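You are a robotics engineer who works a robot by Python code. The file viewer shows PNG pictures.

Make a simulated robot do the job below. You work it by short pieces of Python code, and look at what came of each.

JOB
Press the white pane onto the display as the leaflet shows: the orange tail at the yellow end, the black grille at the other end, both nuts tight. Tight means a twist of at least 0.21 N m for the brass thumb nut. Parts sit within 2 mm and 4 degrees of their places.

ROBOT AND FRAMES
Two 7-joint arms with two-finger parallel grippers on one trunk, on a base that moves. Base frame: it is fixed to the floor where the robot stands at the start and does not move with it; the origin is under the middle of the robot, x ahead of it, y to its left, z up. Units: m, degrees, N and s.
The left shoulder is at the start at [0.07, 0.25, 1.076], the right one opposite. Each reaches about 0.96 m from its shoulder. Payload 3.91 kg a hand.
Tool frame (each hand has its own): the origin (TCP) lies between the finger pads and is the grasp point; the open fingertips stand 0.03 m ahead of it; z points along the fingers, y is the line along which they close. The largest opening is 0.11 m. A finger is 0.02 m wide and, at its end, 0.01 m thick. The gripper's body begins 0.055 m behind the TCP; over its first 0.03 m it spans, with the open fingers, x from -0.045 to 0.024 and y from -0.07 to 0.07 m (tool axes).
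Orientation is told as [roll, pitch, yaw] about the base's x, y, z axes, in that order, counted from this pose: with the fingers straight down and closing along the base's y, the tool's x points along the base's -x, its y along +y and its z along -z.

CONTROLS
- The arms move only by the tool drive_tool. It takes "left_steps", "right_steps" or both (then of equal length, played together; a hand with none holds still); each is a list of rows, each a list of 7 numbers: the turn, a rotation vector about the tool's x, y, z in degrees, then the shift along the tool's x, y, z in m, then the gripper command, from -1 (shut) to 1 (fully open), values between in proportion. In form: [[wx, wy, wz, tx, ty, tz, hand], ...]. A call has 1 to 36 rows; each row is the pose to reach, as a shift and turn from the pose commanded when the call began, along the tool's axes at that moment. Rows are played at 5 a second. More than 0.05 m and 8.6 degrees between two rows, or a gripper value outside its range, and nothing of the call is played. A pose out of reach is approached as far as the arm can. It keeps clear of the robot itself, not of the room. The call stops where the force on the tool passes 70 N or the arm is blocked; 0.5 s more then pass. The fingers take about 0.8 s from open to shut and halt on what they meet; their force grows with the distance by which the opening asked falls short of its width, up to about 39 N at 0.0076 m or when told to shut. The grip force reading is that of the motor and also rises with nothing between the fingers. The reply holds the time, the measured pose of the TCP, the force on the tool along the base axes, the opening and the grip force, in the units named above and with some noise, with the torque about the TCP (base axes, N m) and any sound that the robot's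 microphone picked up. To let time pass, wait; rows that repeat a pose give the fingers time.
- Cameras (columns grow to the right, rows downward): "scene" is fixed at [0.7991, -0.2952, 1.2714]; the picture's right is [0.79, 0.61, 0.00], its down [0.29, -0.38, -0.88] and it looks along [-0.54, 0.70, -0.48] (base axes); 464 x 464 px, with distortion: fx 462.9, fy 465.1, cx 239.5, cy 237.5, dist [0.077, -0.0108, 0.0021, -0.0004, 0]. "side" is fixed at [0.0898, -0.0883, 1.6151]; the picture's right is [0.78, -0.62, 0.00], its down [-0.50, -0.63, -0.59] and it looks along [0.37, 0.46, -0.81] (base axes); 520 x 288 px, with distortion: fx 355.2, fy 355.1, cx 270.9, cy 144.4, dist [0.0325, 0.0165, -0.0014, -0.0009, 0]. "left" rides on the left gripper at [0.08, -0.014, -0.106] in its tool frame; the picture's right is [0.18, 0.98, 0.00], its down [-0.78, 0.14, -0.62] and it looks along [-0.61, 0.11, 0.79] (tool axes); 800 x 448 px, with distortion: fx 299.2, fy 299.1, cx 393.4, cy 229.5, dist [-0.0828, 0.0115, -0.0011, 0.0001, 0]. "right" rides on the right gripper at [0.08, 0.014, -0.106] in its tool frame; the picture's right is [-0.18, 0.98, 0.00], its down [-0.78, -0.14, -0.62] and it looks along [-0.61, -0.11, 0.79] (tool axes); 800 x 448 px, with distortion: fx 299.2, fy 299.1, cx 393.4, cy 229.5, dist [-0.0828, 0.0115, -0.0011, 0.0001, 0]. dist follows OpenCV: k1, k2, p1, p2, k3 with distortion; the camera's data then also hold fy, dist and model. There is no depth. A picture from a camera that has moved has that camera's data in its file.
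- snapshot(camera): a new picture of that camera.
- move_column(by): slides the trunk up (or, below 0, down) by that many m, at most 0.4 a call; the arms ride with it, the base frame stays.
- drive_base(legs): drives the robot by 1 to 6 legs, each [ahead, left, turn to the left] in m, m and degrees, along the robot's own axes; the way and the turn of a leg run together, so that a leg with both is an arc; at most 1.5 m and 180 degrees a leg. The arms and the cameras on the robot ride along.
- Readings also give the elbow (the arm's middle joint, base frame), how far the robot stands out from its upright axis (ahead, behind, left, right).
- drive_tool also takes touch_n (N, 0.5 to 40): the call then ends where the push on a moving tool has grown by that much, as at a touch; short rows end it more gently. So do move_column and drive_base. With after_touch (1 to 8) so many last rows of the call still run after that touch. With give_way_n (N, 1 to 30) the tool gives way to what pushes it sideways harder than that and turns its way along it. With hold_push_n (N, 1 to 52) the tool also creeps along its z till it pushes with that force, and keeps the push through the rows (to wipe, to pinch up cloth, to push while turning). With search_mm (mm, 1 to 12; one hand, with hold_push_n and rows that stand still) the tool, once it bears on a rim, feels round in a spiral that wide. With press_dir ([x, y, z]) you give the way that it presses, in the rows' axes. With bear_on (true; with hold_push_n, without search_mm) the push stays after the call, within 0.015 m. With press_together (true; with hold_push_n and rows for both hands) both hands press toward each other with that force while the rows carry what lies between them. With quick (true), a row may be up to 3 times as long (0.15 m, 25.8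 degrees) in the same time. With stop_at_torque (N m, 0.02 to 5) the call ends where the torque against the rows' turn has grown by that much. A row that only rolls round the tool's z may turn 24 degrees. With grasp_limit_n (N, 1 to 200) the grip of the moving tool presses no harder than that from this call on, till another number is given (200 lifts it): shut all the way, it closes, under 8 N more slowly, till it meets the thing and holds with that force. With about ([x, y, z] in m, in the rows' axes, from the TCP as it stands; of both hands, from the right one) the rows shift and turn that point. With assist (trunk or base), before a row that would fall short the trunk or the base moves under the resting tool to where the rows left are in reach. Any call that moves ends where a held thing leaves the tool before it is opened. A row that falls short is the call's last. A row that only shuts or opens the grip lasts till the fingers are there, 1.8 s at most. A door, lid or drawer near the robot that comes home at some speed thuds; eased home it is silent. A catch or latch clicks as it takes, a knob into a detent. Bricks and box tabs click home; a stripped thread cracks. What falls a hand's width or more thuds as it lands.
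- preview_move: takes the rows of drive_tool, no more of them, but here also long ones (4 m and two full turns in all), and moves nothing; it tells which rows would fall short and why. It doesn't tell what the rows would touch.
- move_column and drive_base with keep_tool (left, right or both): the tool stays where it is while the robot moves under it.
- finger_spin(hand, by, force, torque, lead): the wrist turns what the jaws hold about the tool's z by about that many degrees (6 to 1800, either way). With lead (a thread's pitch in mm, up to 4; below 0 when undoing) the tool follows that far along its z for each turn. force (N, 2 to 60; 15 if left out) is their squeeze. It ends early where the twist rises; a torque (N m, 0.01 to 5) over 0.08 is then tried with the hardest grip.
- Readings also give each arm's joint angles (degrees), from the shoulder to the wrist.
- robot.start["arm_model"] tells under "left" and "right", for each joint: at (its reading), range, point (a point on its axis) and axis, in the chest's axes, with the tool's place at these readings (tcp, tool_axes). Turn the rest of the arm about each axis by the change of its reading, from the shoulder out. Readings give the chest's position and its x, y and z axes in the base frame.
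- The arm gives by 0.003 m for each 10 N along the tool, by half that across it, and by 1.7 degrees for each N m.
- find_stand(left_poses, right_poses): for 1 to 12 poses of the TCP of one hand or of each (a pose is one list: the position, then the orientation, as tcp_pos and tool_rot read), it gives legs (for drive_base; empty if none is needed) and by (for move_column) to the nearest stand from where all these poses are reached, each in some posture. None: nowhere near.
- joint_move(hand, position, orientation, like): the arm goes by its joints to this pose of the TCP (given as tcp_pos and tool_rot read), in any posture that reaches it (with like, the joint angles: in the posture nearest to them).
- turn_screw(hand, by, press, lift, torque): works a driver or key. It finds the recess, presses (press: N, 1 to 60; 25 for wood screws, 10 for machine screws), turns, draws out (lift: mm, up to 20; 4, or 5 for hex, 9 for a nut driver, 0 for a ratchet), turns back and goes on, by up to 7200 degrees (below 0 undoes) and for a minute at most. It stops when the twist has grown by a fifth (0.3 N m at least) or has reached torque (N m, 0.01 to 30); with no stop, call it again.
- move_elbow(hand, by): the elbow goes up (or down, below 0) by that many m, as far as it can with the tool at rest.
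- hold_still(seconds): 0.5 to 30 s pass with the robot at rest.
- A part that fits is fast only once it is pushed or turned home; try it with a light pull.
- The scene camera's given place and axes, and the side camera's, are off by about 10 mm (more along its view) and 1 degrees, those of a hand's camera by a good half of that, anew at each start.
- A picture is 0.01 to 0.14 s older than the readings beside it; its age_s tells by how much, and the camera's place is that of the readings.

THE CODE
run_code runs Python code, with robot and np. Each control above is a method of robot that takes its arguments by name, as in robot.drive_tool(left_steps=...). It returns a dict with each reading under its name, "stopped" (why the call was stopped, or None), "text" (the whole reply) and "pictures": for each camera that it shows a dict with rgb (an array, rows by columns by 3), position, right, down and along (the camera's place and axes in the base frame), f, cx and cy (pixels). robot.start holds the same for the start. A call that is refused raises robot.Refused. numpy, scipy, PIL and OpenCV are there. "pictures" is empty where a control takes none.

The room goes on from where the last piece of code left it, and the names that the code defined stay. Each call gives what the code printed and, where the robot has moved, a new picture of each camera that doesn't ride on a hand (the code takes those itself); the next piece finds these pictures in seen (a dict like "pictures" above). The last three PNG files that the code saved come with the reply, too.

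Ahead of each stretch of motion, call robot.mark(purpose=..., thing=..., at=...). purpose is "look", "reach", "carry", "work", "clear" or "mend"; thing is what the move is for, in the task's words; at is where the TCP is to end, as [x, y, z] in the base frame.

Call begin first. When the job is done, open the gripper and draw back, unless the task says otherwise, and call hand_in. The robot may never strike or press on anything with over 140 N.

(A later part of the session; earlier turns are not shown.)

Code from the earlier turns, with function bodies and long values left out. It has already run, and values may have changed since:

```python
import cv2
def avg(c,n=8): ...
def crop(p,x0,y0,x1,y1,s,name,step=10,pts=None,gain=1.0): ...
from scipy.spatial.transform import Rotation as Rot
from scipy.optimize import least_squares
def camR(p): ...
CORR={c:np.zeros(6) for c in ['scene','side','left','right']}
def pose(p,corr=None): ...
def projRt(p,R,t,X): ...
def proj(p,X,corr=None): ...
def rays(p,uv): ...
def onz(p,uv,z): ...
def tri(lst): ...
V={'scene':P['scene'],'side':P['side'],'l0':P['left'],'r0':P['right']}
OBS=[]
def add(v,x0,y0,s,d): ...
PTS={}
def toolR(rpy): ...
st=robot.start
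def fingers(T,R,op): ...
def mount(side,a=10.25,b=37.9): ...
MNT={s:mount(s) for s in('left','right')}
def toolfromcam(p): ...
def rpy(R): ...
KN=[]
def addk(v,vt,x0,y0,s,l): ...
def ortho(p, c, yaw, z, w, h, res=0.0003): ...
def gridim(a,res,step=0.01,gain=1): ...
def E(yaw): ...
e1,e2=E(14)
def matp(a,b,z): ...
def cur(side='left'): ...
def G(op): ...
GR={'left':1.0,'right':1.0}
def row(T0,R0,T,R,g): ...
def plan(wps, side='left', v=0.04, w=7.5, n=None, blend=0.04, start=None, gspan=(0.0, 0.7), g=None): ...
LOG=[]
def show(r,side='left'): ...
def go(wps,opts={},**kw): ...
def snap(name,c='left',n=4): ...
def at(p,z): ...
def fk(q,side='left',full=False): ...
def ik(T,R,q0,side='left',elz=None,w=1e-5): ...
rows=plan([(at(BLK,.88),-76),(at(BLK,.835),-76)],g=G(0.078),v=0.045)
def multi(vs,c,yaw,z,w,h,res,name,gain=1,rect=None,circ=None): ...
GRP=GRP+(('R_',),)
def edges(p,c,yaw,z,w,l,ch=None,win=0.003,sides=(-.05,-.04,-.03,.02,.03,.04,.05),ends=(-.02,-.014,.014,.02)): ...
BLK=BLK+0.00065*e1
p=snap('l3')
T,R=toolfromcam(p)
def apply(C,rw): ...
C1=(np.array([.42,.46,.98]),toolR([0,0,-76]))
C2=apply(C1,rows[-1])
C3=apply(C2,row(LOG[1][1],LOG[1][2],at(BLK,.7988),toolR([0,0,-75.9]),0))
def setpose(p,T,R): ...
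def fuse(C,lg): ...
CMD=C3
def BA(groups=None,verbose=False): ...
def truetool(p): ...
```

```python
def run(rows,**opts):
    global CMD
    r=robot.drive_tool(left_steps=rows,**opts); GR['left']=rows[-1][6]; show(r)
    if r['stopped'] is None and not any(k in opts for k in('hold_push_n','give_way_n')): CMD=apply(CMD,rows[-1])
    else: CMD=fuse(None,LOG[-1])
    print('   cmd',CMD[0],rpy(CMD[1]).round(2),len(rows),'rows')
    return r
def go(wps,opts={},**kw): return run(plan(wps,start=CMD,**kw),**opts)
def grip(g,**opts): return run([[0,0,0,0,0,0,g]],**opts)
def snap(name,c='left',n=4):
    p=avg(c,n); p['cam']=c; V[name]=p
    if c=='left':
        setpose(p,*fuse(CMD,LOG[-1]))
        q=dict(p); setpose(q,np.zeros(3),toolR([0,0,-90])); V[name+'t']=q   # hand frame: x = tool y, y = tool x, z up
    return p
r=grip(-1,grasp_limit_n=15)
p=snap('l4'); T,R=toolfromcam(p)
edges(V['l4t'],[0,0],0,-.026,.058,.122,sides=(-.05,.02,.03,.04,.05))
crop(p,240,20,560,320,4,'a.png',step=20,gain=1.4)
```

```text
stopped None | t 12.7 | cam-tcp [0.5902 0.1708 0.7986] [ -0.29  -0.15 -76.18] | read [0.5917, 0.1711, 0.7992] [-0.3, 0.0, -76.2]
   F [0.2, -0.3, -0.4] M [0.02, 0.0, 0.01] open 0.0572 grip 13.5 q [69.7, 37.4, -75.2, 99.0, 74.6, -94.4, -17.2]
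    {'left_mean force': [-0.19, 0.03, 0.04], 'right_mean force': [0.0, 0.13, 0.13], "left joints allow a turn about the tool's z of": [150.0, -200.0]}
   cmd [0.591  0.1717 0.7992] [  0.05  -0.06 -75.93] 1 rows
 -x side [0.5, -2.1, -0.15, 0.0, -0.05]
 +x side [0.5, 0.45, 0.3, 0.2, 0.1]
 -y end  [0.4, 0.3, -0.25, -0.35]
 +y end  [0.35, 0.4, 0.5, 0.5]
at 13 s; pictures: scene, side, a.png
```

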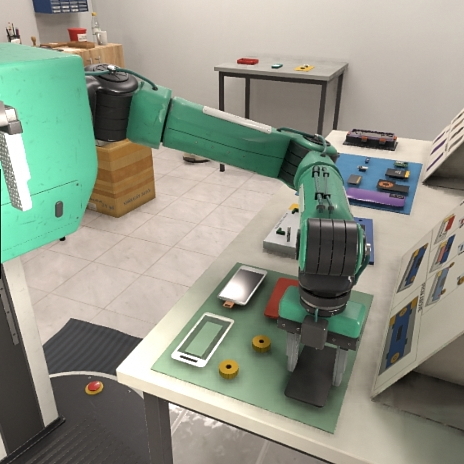

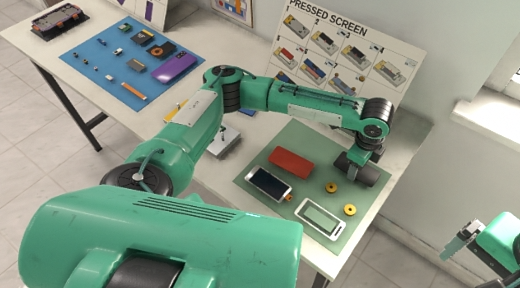

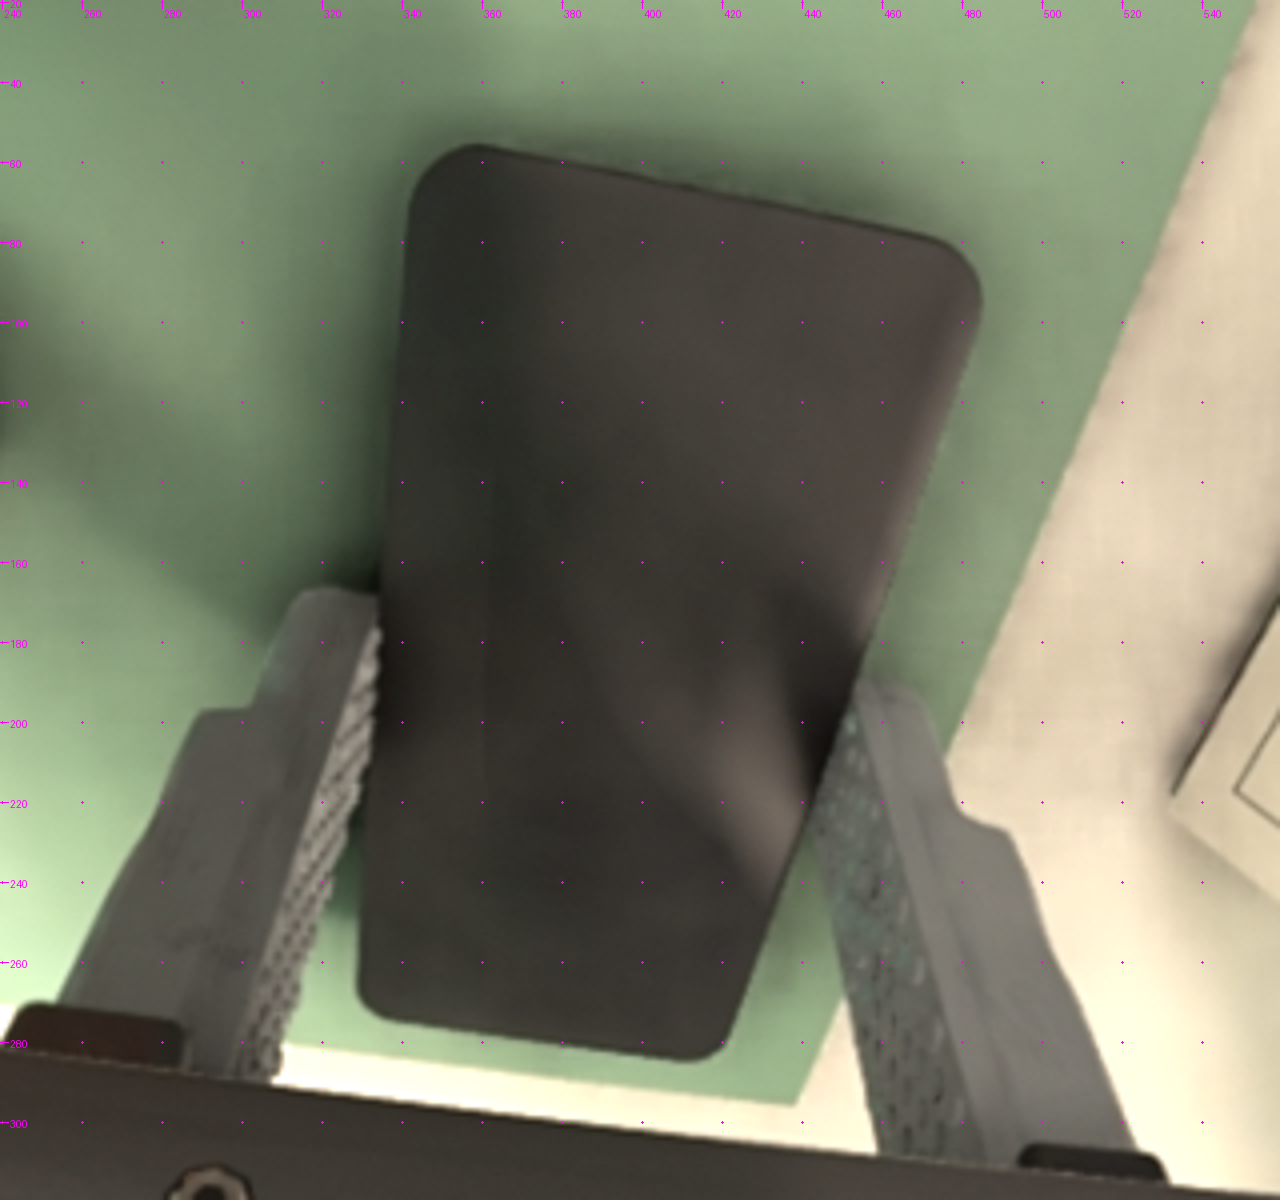

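```python
JC=np.mean([PTS[k] for k in PTS if k.startswith('J_')],0); JY=14.15
robot.mark(purpose='carry',thing='black pad',at=[*JC[:2],0.807])
r=go([(at(CMD[0],.868),-76),(at(JC,.872),JY-90),(at(JC,.823),JY-90)],v=0.04,blend=0.035)
p=snap('l5')
edges(V['l5t'],[0,0],0,-.026,.058,.122,sides=(-.04,.02,.03,.04))
crop(p,220,0,570,310,4,'a.png',step=20,gain=1.2,pts=[proj(p,X) for k,X in PTS.items() if k[0] in 'JSH'])
multi(['l5'],JC,JY,JC[2],0.13,0.2,0.00016,'b.png',rect=(.072,.136),circ=[(0,-.088,.004)])
```

```text
stopped None | t 17.3 | cam-tcp [0.3349 0.5613 0.8242] [ -0.06  -0.03 -75.61] | read [0.3345, 0.5613, 0.8235] [-0.1, -0.1, -75.5]
   F [-0.1, 0.0, 0.0] M [-0.02, -0.01, 0.05] open 0.0571 grip 13.8 q [62.7, 106.4, -79.5, 121.7, 88.0, -72.5, -59.4]
    {"left joints allow a turn about the tool's z of": [110.0, -230.0]}
   cmd [0.3337 0.5605 0.823 ] [  0.     0.   -75.85] 17 rows
 -x side [-1.15, 0.1, 0.05, 0.0]
 +x side [0.5, 0.2, 0.2, 0.2]
 -y end  [0.4, 0.3, -0.25, -0.35]
 +y end  [0.3, 0.35, 0.5, 0.1]
at 17 s; pictures: scene, side, a.png, b.png
```

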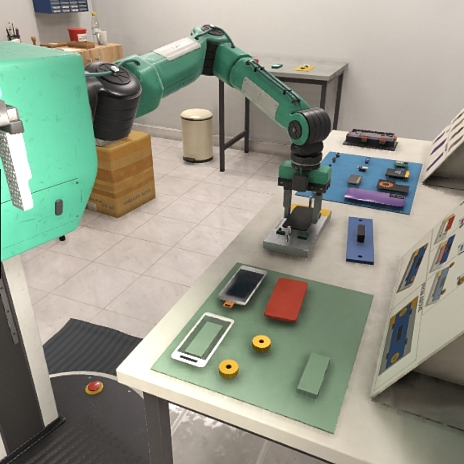

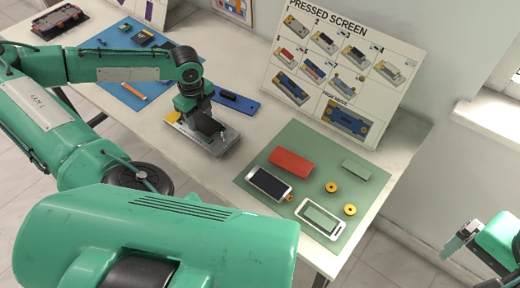

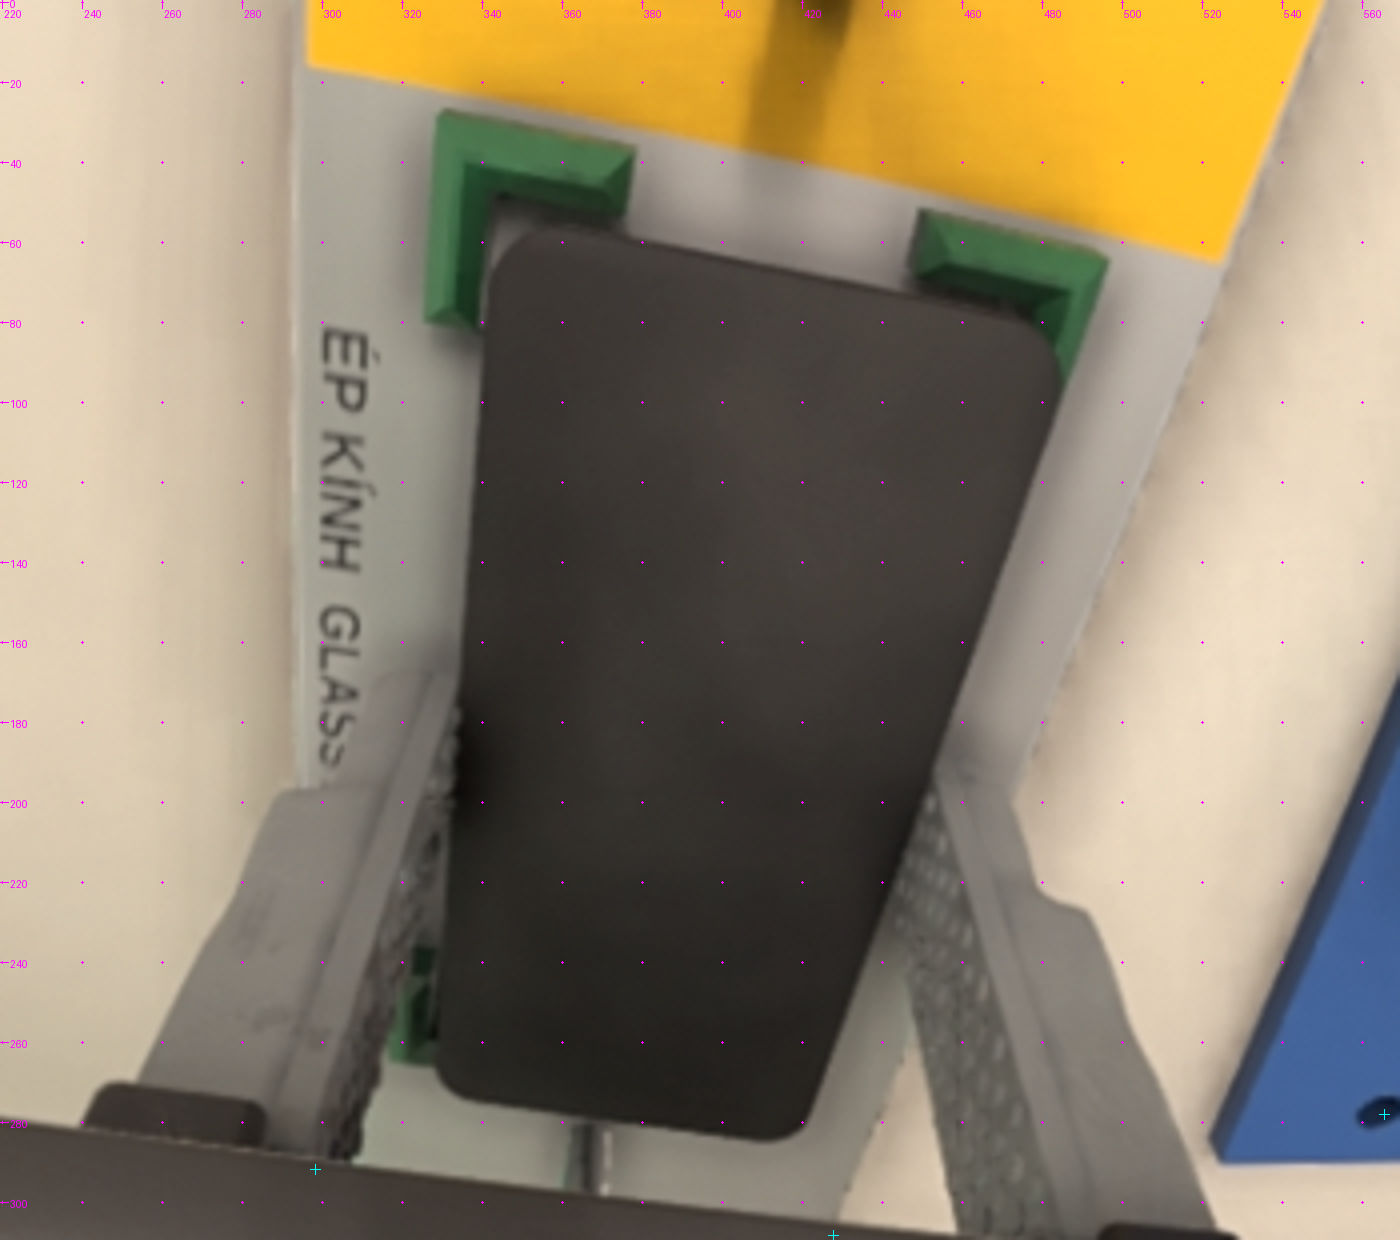

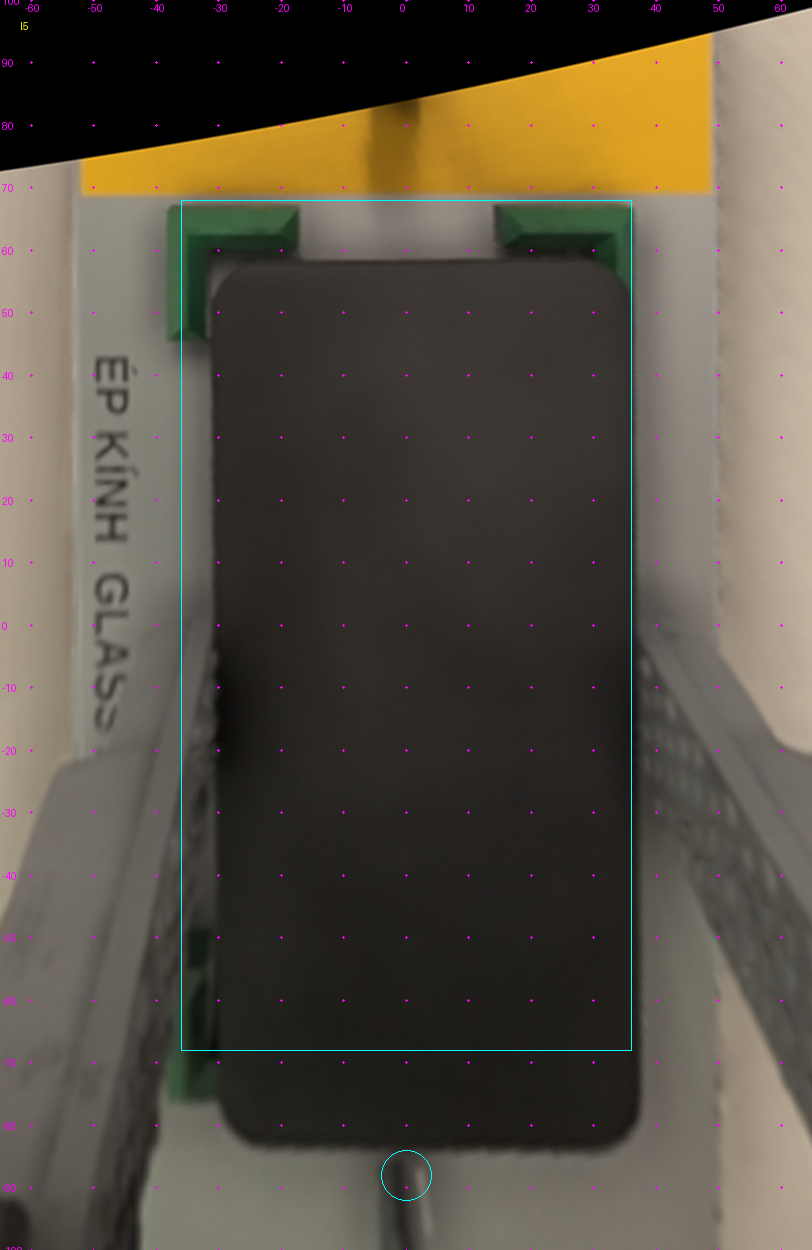

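```python
from scipy.ndimage import gaussian_filter1d as gf
def edge(p,base,n,tg,win=0.004,ch=None,hw=.002):
    s=np.arange(-win,win,0.00005); base=np.array(base,float); n=np.array(n,float); tg=np.array(tg,float)
    X=base+s[:,None,None]*n+np.linspace(-hw,hw,11)[None,:,None]*tg
    uv=proj(p,X.reshape(-1,3)).reshape(len(s),11,2).astype(np.float32)
    v=cv2.remap(p['rgb'].astype(np.float32),uv[...,0],uv[...,1],cv2.INTER_CUBIC).mean(1)
    if ch is not None: v=(v@np.array(ch))[:,None]
    g=np.linalg.norm(gf(v,8,axis=0,order=1),axis=1); return float(s[g.argmax()])
def ex_(p,c,yaw,x,y,**k):
    a1,a2=E(yaw); return round((x+edge(p,np.array(c)+a1*x+a2*y,a1,a2,**k))*1000,2)
def ey_(p,c,yaw,x,y,**k):
    a1,a2=E(yaw); return round((y+edge(p,np.array(c)+a1*x+a2*y,a2,a1,**k))*1000,2)
YL=(1,0,-1)
p=V['l0']
print('l0 yellow start',[ey_(p,JC,JY,x,.069,ch=YL) for x in(-.01,.01,.044)],'end',[ey_(p,JC,JY,x,.109,ch=YL) for x in(-.01,.02,.044)],'other end',[ey_(p,JC,JY,x,-.109) for x in(-.01,.02,.044)])
print('guide y',[ey_(p,JC,JY,.022,y,win=.002) for y in(.068,.062,-.062,-.068)],'guide x',[ex_(p,JC,JY,x,y,win=.002) for x,y in((.030,.054),(.036,.054),(.030,-.054),(.036,-.054),(.016,-.065),(-.016,-.065),(.016,.065))])
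def jigrel(p,z):
    c=[0,0,z]
    print(' left ',[ex_(p,c,0,-.051,y,ch=YL,hw=.001) for y in(.071,)],[ex_(p,c,0,-.052,y) for y in(.06,.03,0)])
    print(' right',[ex_(p,c,0,.05,y,ch=YL) for y in(.085,.073)],[ex_(p,c,0,.05,y) for y in(.06,.03,0,-.06,-.08)])
    print(' yellow',[ey_(p,c,0,x,.069,ch=YL) for x in(-.046,-.012,.008,.043)])
jigrel(V['l5t'],JC[2]-0.8236)
multi(['l5t'],[0,0],0,JC[2]-0.8236,0.12,0.2,0.00016,'b.png',rect=(.102,.1386),circ=[(0,-.088,.004),(0,.088,.004)])
```

```text
l0 yellow start [69.35, 69.35, 69.3] end [109.05, 109.0, 108.8] other end [-109.95, -109.85, -109.55]
guide y [68.55, 61.35, -61.7, -69.2] guide x [29.5, 36.3, 29.35, 36.45, 15.45, -15.25, 15.35]
 left  [-52.2] [-53.95, -54.1, -50.5]
 right [48.6, 48.55] [49.4, 50.1, 48.5, 52.8, 49.25]
 yellow [68.75, 68.7, 68.65, 68.55]
at 17 s; pictures: b.png
```

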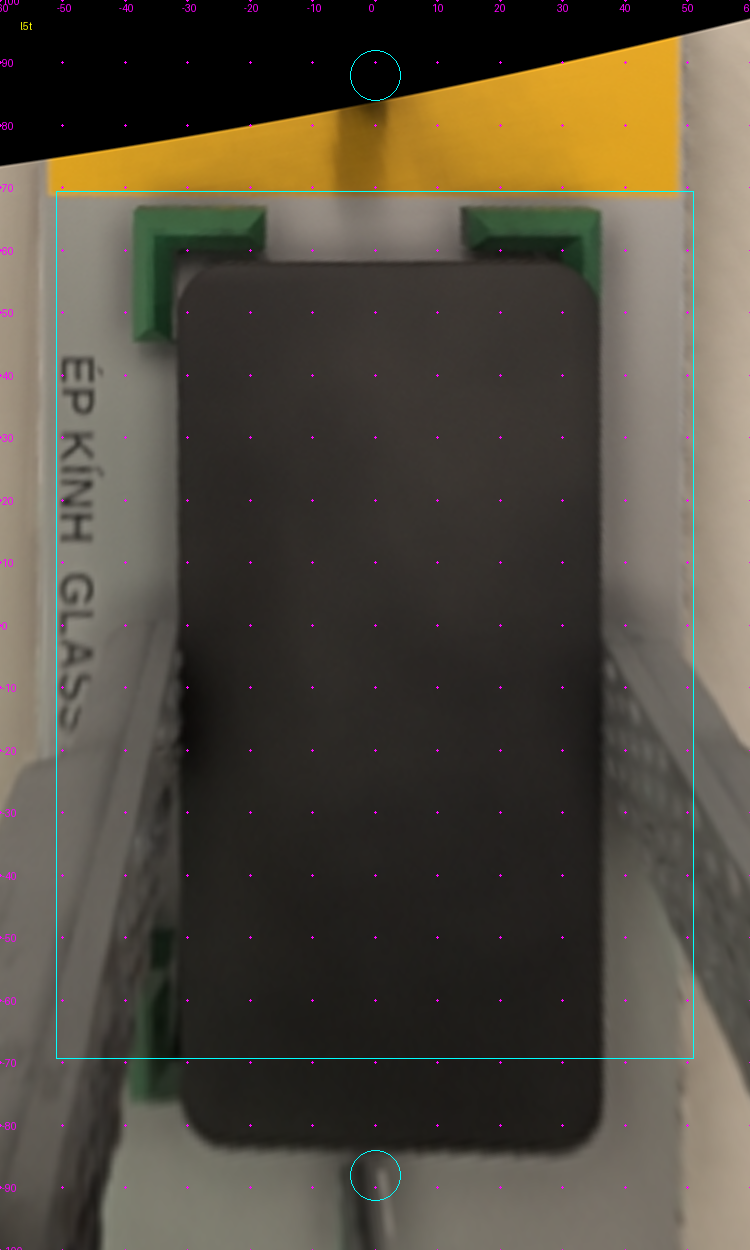

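```python
def hand2base(dx,dy):
    R=CMD[1]; d=R[:,1]*dx+R[:,0]*dy; d[2]=0; return d
tg=CMD[0]+hand2base(-.0021,-.0012); yw=rpy(CMD[1])[2]-0.25
JP=tg.copy(); JYW=yw
r=go([(at(tg,.819),yw),(at(tg,.8045),yw)],v=0.002,blend=0.002,opts=dict(touch_n=3))
print(r['text'][:300])
p=snap('l6')
edges(V['l6t'],[0,0],0,-.026,.058,.122,sides=(-.04,.02,.03,.04))
jigrel(V['l6t'],JC[2]-CMD[0][2])
crop(p,220,0,570,320,4,'a.png',step=20,gain=1.2)
```

```text
stopped stopped in row 9 (left hand): the force on the tool changed by as much as was asked; the commanded pose now lies on the row's line, as far along as the tool got | t 19.6 | cam-tcp [0.333  0.5594 0.8145] [  0.02  -0.15 -76.06] | read [0.3342, 0.5596, 0.8138] [0.0, 0.0, -76.1]
   F [-0.2, 1.5, -0.5] M [-0.01, 0.03, 0.01] open 0.0571 grip 14.0 q [61.9, 106.1, -80.4, 121.7, 87.1, -71.0, -59.4]
    {"left joints allow a turn about the tool's z of": [110.0, -230.0], 'stopped in row 9 (left hand)': "the force on the tool changed by as much as was asked; the commanded pose now lies on the row's line, as far along as the tool got"}
   cmd [0.3336 0.5595 0.8142] [  0.01  -0.08 -76.08] 13 rows
clock: 19.6
left_tcp_pos: [0.3342, 0.5596, 0.8138]
left_tool_rot: [0.0, 0.0, -76.1]
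left_force: [-0.2, 1.5, -0.5]
left_wrist_torque: [-0.01, 0.03, 0.01]
left_opening: 0.0571
left_grip_force: 14.0
left_joint angles: [61.9, 106.1, -80.4, 121.7, 87.1, -71.0, -59.4]
left_elbow: [-0.008, 0.6404, 1.1283]

 -x side [0.25, 0.1, 0.1, 0.1]
 +x side [0.85, 0.15, 0.15, 0.05]
 -y end  [-2.35, -0.6, -1.0, -2.3]
 +y end  [0.05, 0.5, 0.6, 0.15]
 left  [-50.95] [-52.6, -48.65, -48.6]
 right [50.3, 50.3] [51.2, 50.55, 52.15, 53.25, 52.3]
 yellow [69.5, 69.75, 69.85, 70.05]
at 20 s; pictures: scene, side, a.png
```

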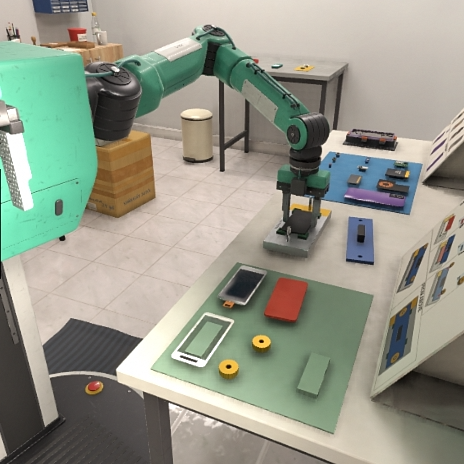

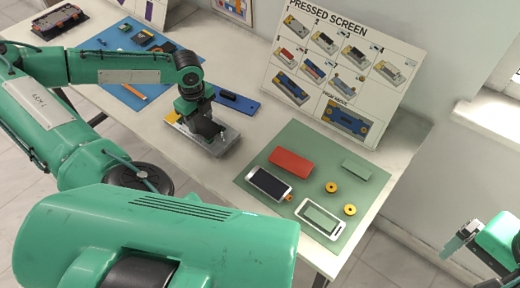

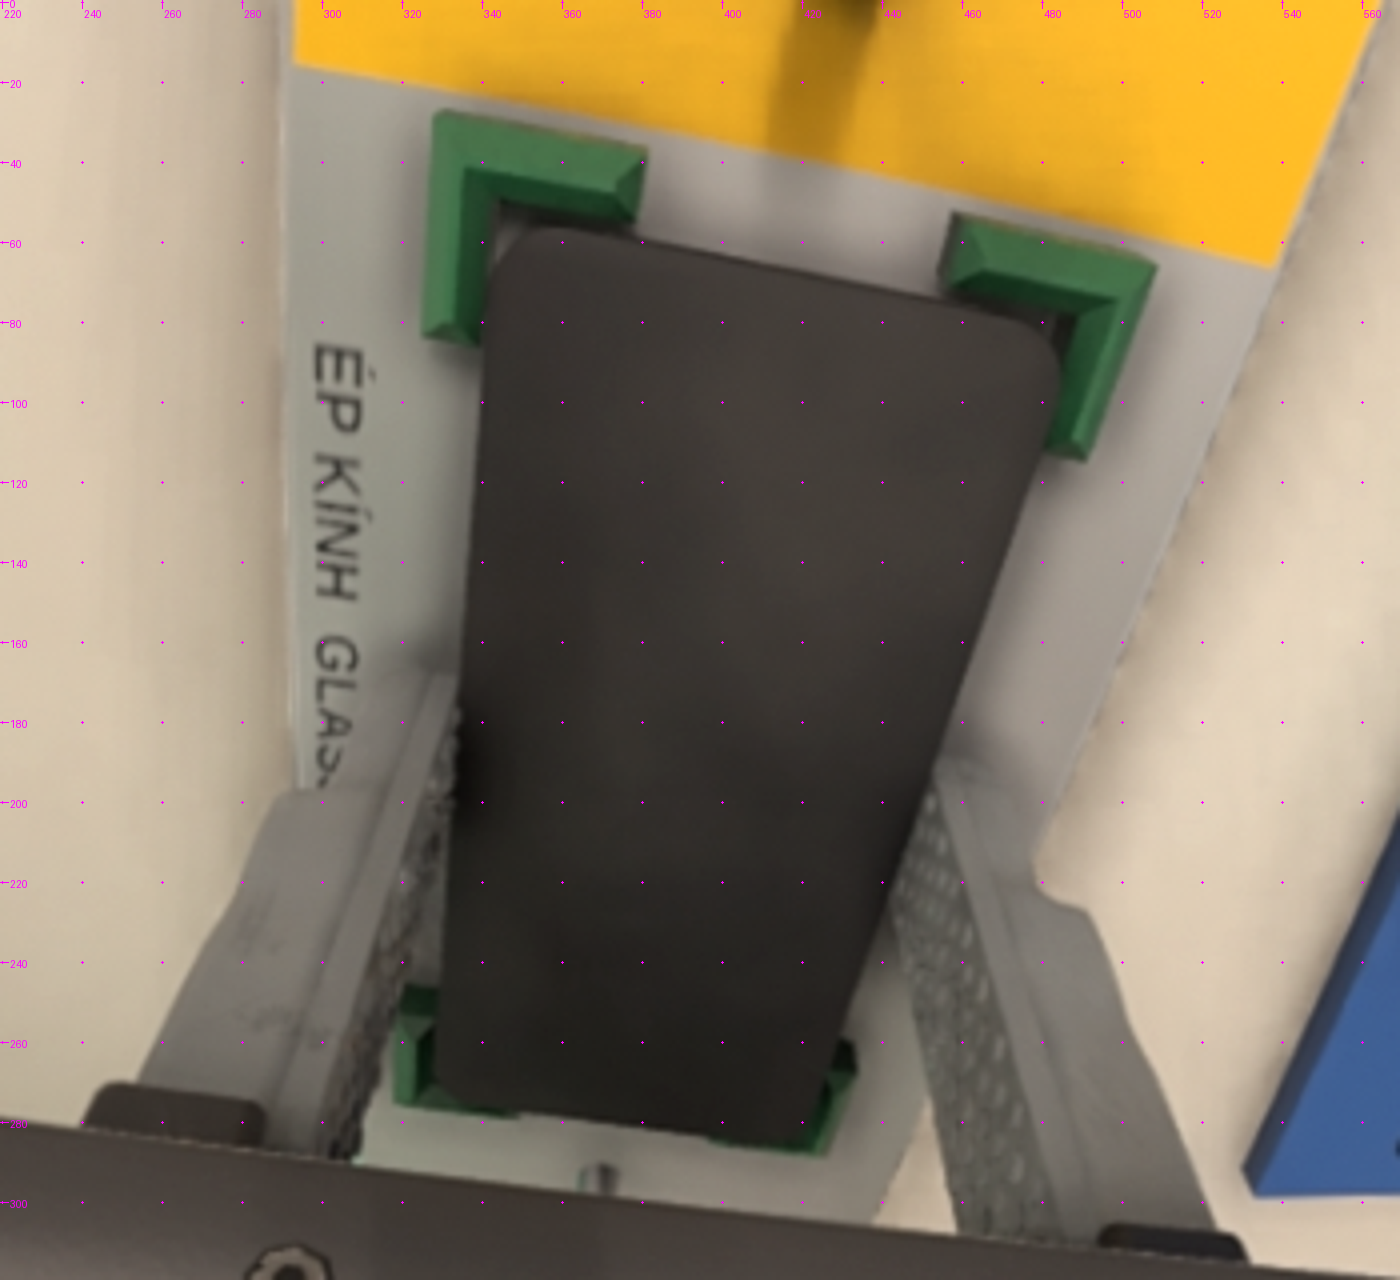

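```python
multi(['l6t'],[0,0.058],0,-0.029,0.09,0.03,0.00006,'a.png',gain=1.8)
multi(['l6t'],[0,-0.058],0,-0.029,0.09,0.04,0.00006,'b.png',gain=2.2)
p=snap('s1','scene',6); crop(p,255,180,340,260,14,'c.png')
```

```text
at 20 s; pictures: a.png, b.png, c.png
```

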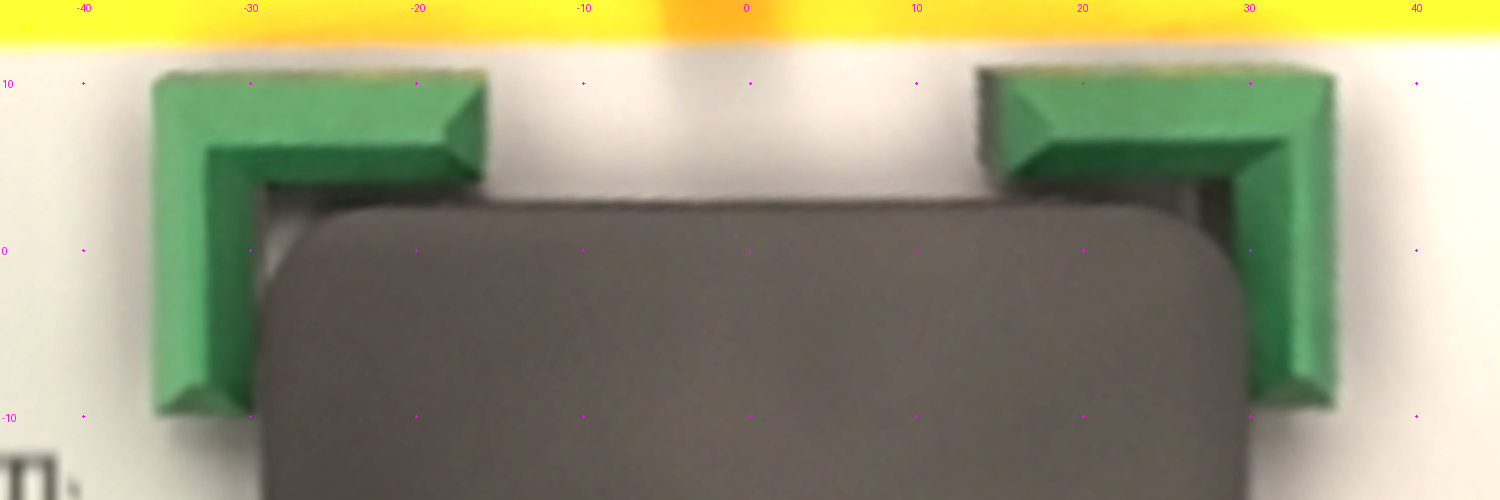

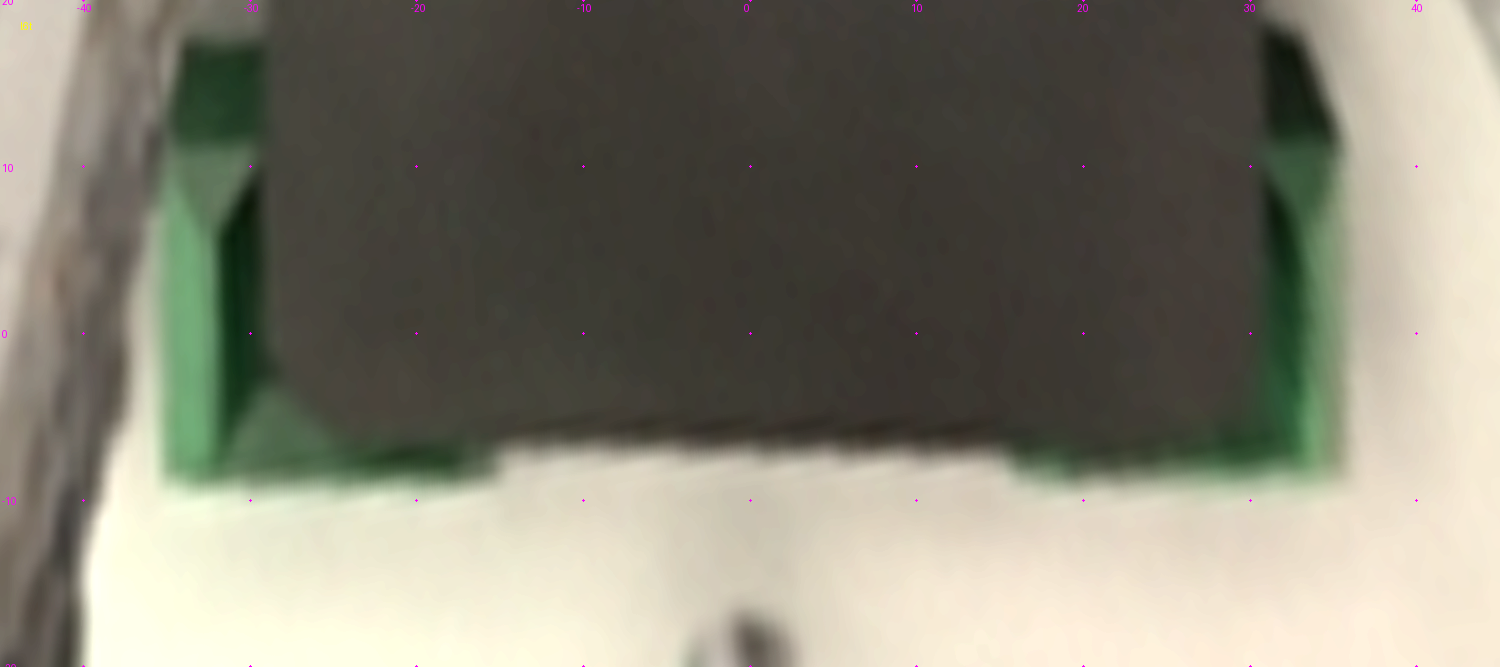

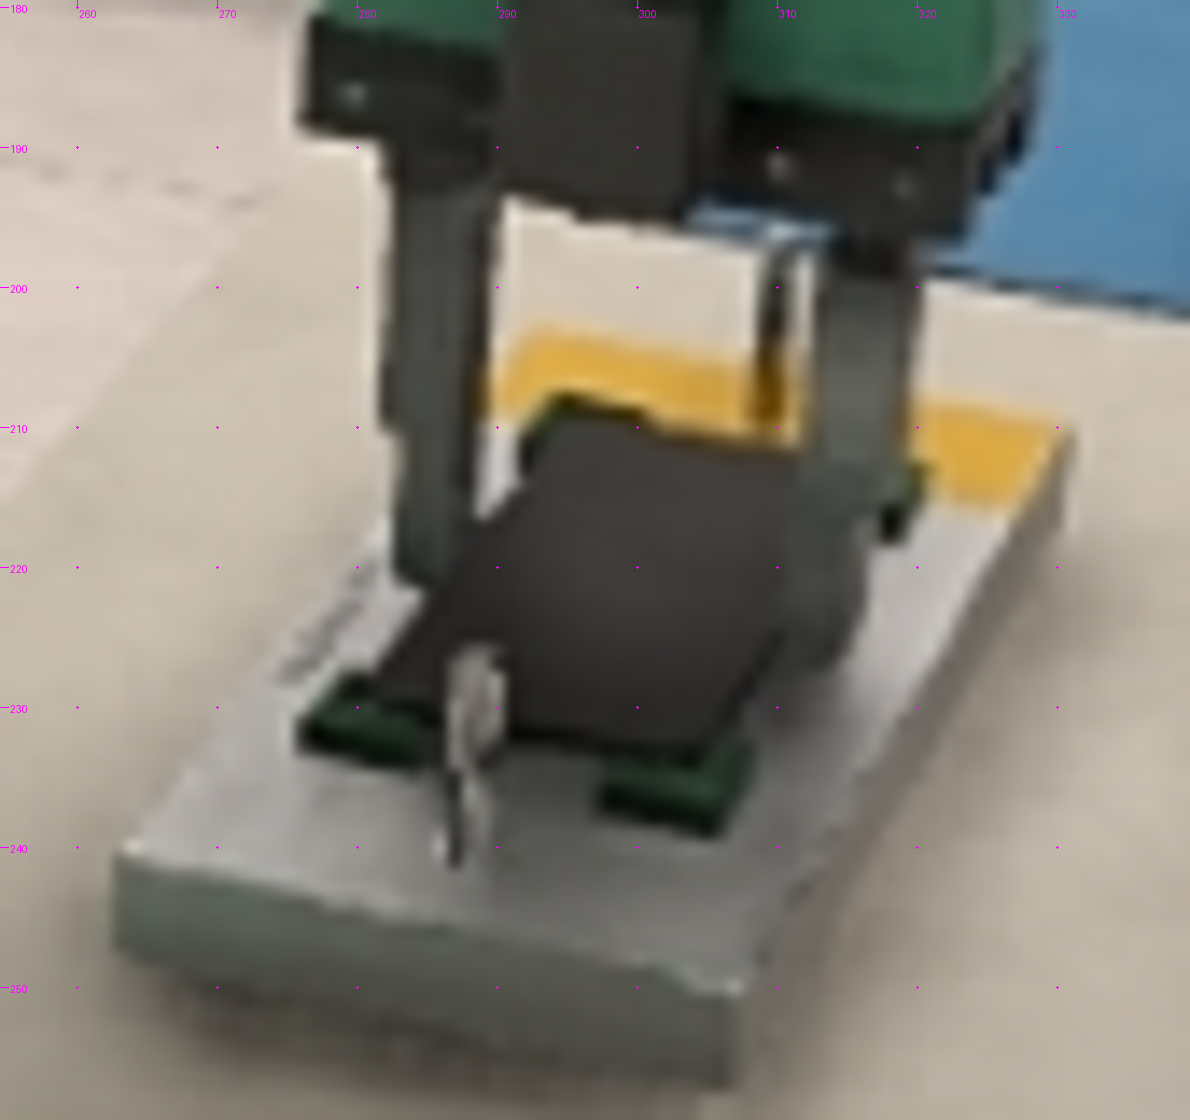

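```python
CMD=(at(JP,.8138),toolR([0,0,JYW]))
JP=JP+hand2base(0,.0007); JYW+=0.1
r=go([(at(JP,.8132),JYW),(at(JP,.8045),JYW)],v=0.0015,blend=0.0005,opts=dict(touch_n=4))
p=snap('l7')
edges(V['l7t'],[0,0],0,-.026,.058,.122,sides=(-.04,.02,.03,.04),ends=(-.01,.01))
jigrel(V['l7t'],JC[2]-CMD[0][2])
crop(p,220,0,570,320,4,'a.png',step=20,gain=1.3)
```

```text
stopped stopped in row 7 (left hand): the force on the tool changed by as much as was asked; the commanded pose now lies on the row's line, as far along as the tool got | t 21.4 | cam-tcp [0.3335 0.5591 0.8104] [ -0.06  -0.2  -75.99] | read [0.3336, 0.5582, 0.8095] [-0.1, -0.1, -76.3]
   F [0.3, 0.7, 1.6] M [-0.06, 0.0, 0.0] open 0.0571 grip 13.5 q [61.5, 106.0, -80.7, 121.6, 87.0, -70.4, -59.5]
    {"left joints allow a turn about the tool's z of": [110.0, -230.0], 'stopped in row 7 (left hand)': "the force on the tool changed by as much as was asked; the commanded pose now lies on the row's line, as far along as the tool got"}
   cmd [0.3336 0.5586 0.8099] [ -0.08  -0.15 -76.15] 9 rows
 -x side [0.15, 0.2, 0.2, 0.3]
 +x side [2.25, -0.2, -0.35, -0.6]
 -y end  [-2.65, -2.65]
 +y end  [0.75, 0.8]
 left  [-50.3] [-51.75, -49.8, -49.7]
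 right [50.5, 50.55] [51.35, 52.4, 52.4, 53.25, 52.4]
 yellow [69.2, 69.45, 69.55, 69.8]
at 21 s; pictures: scene, side, a.png
```

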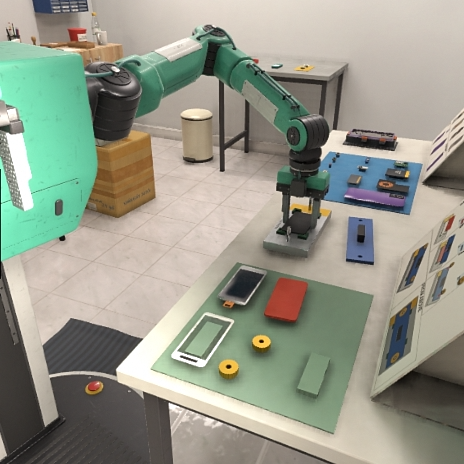

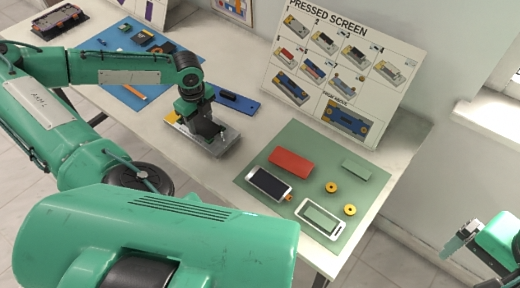

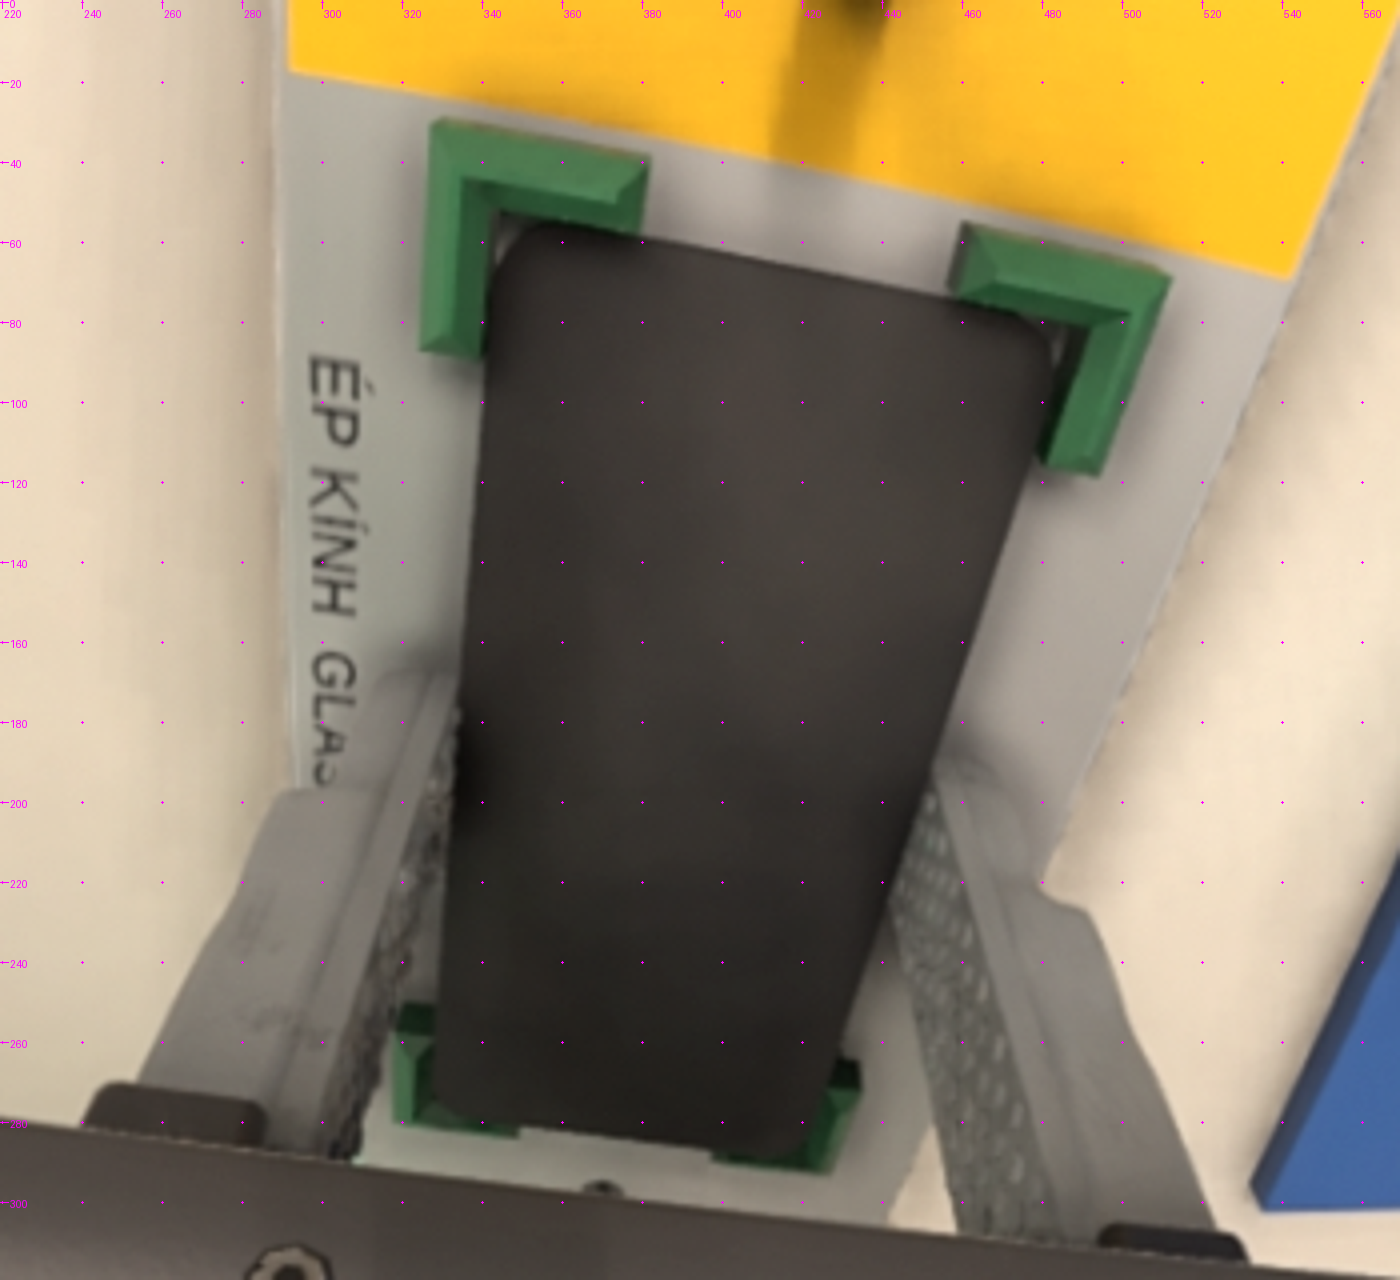

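```python
multi(['l7t'],[0,0.058],0,-0.0256,0.09,0.03,0.00006,'a.png',gain=2.2)
multi(['l7t'],[0,-0.058],0,-0.0235,0.09,0.04,0.00006,'b.png',gain=2.5)
p=snap('s1','scene',6); crop(p,255,180,340,260,14,'c.png')
p=V['l7t']
for z in(-.0225,):
    print([ex_(p,[0,0,z],0,-.029,y,win=.002) for y in(-.036,-.046,-.052)],[ex_(p,[0,0,z],0,.029,y,win=.002) for y in(-.03,-.036,-.046)],[ey_(p,[0,0,z],0,x,-.061) for x in(-.01,.01)])
z=-.0295
print([ex_(p,[0,0,z],0,-.029,y,win=.002) for y in(.036,.044)],[ex_(p,[0,0,z],0,.029,y,win=.002) for y in(.036,.044)],[ey_(p,[0,0,z],0,x,.061) for x in(-.01,.01)])
```

```text
[-28.45, -29.7, -30.55] [28.85, 29.9, 30.2] [-60.75, -60.9]
[-29.15, -29.2] [29.6, 29.45] [61.2, 61.3]
at 21 s; pictures: a.png, b.png, c.png
```

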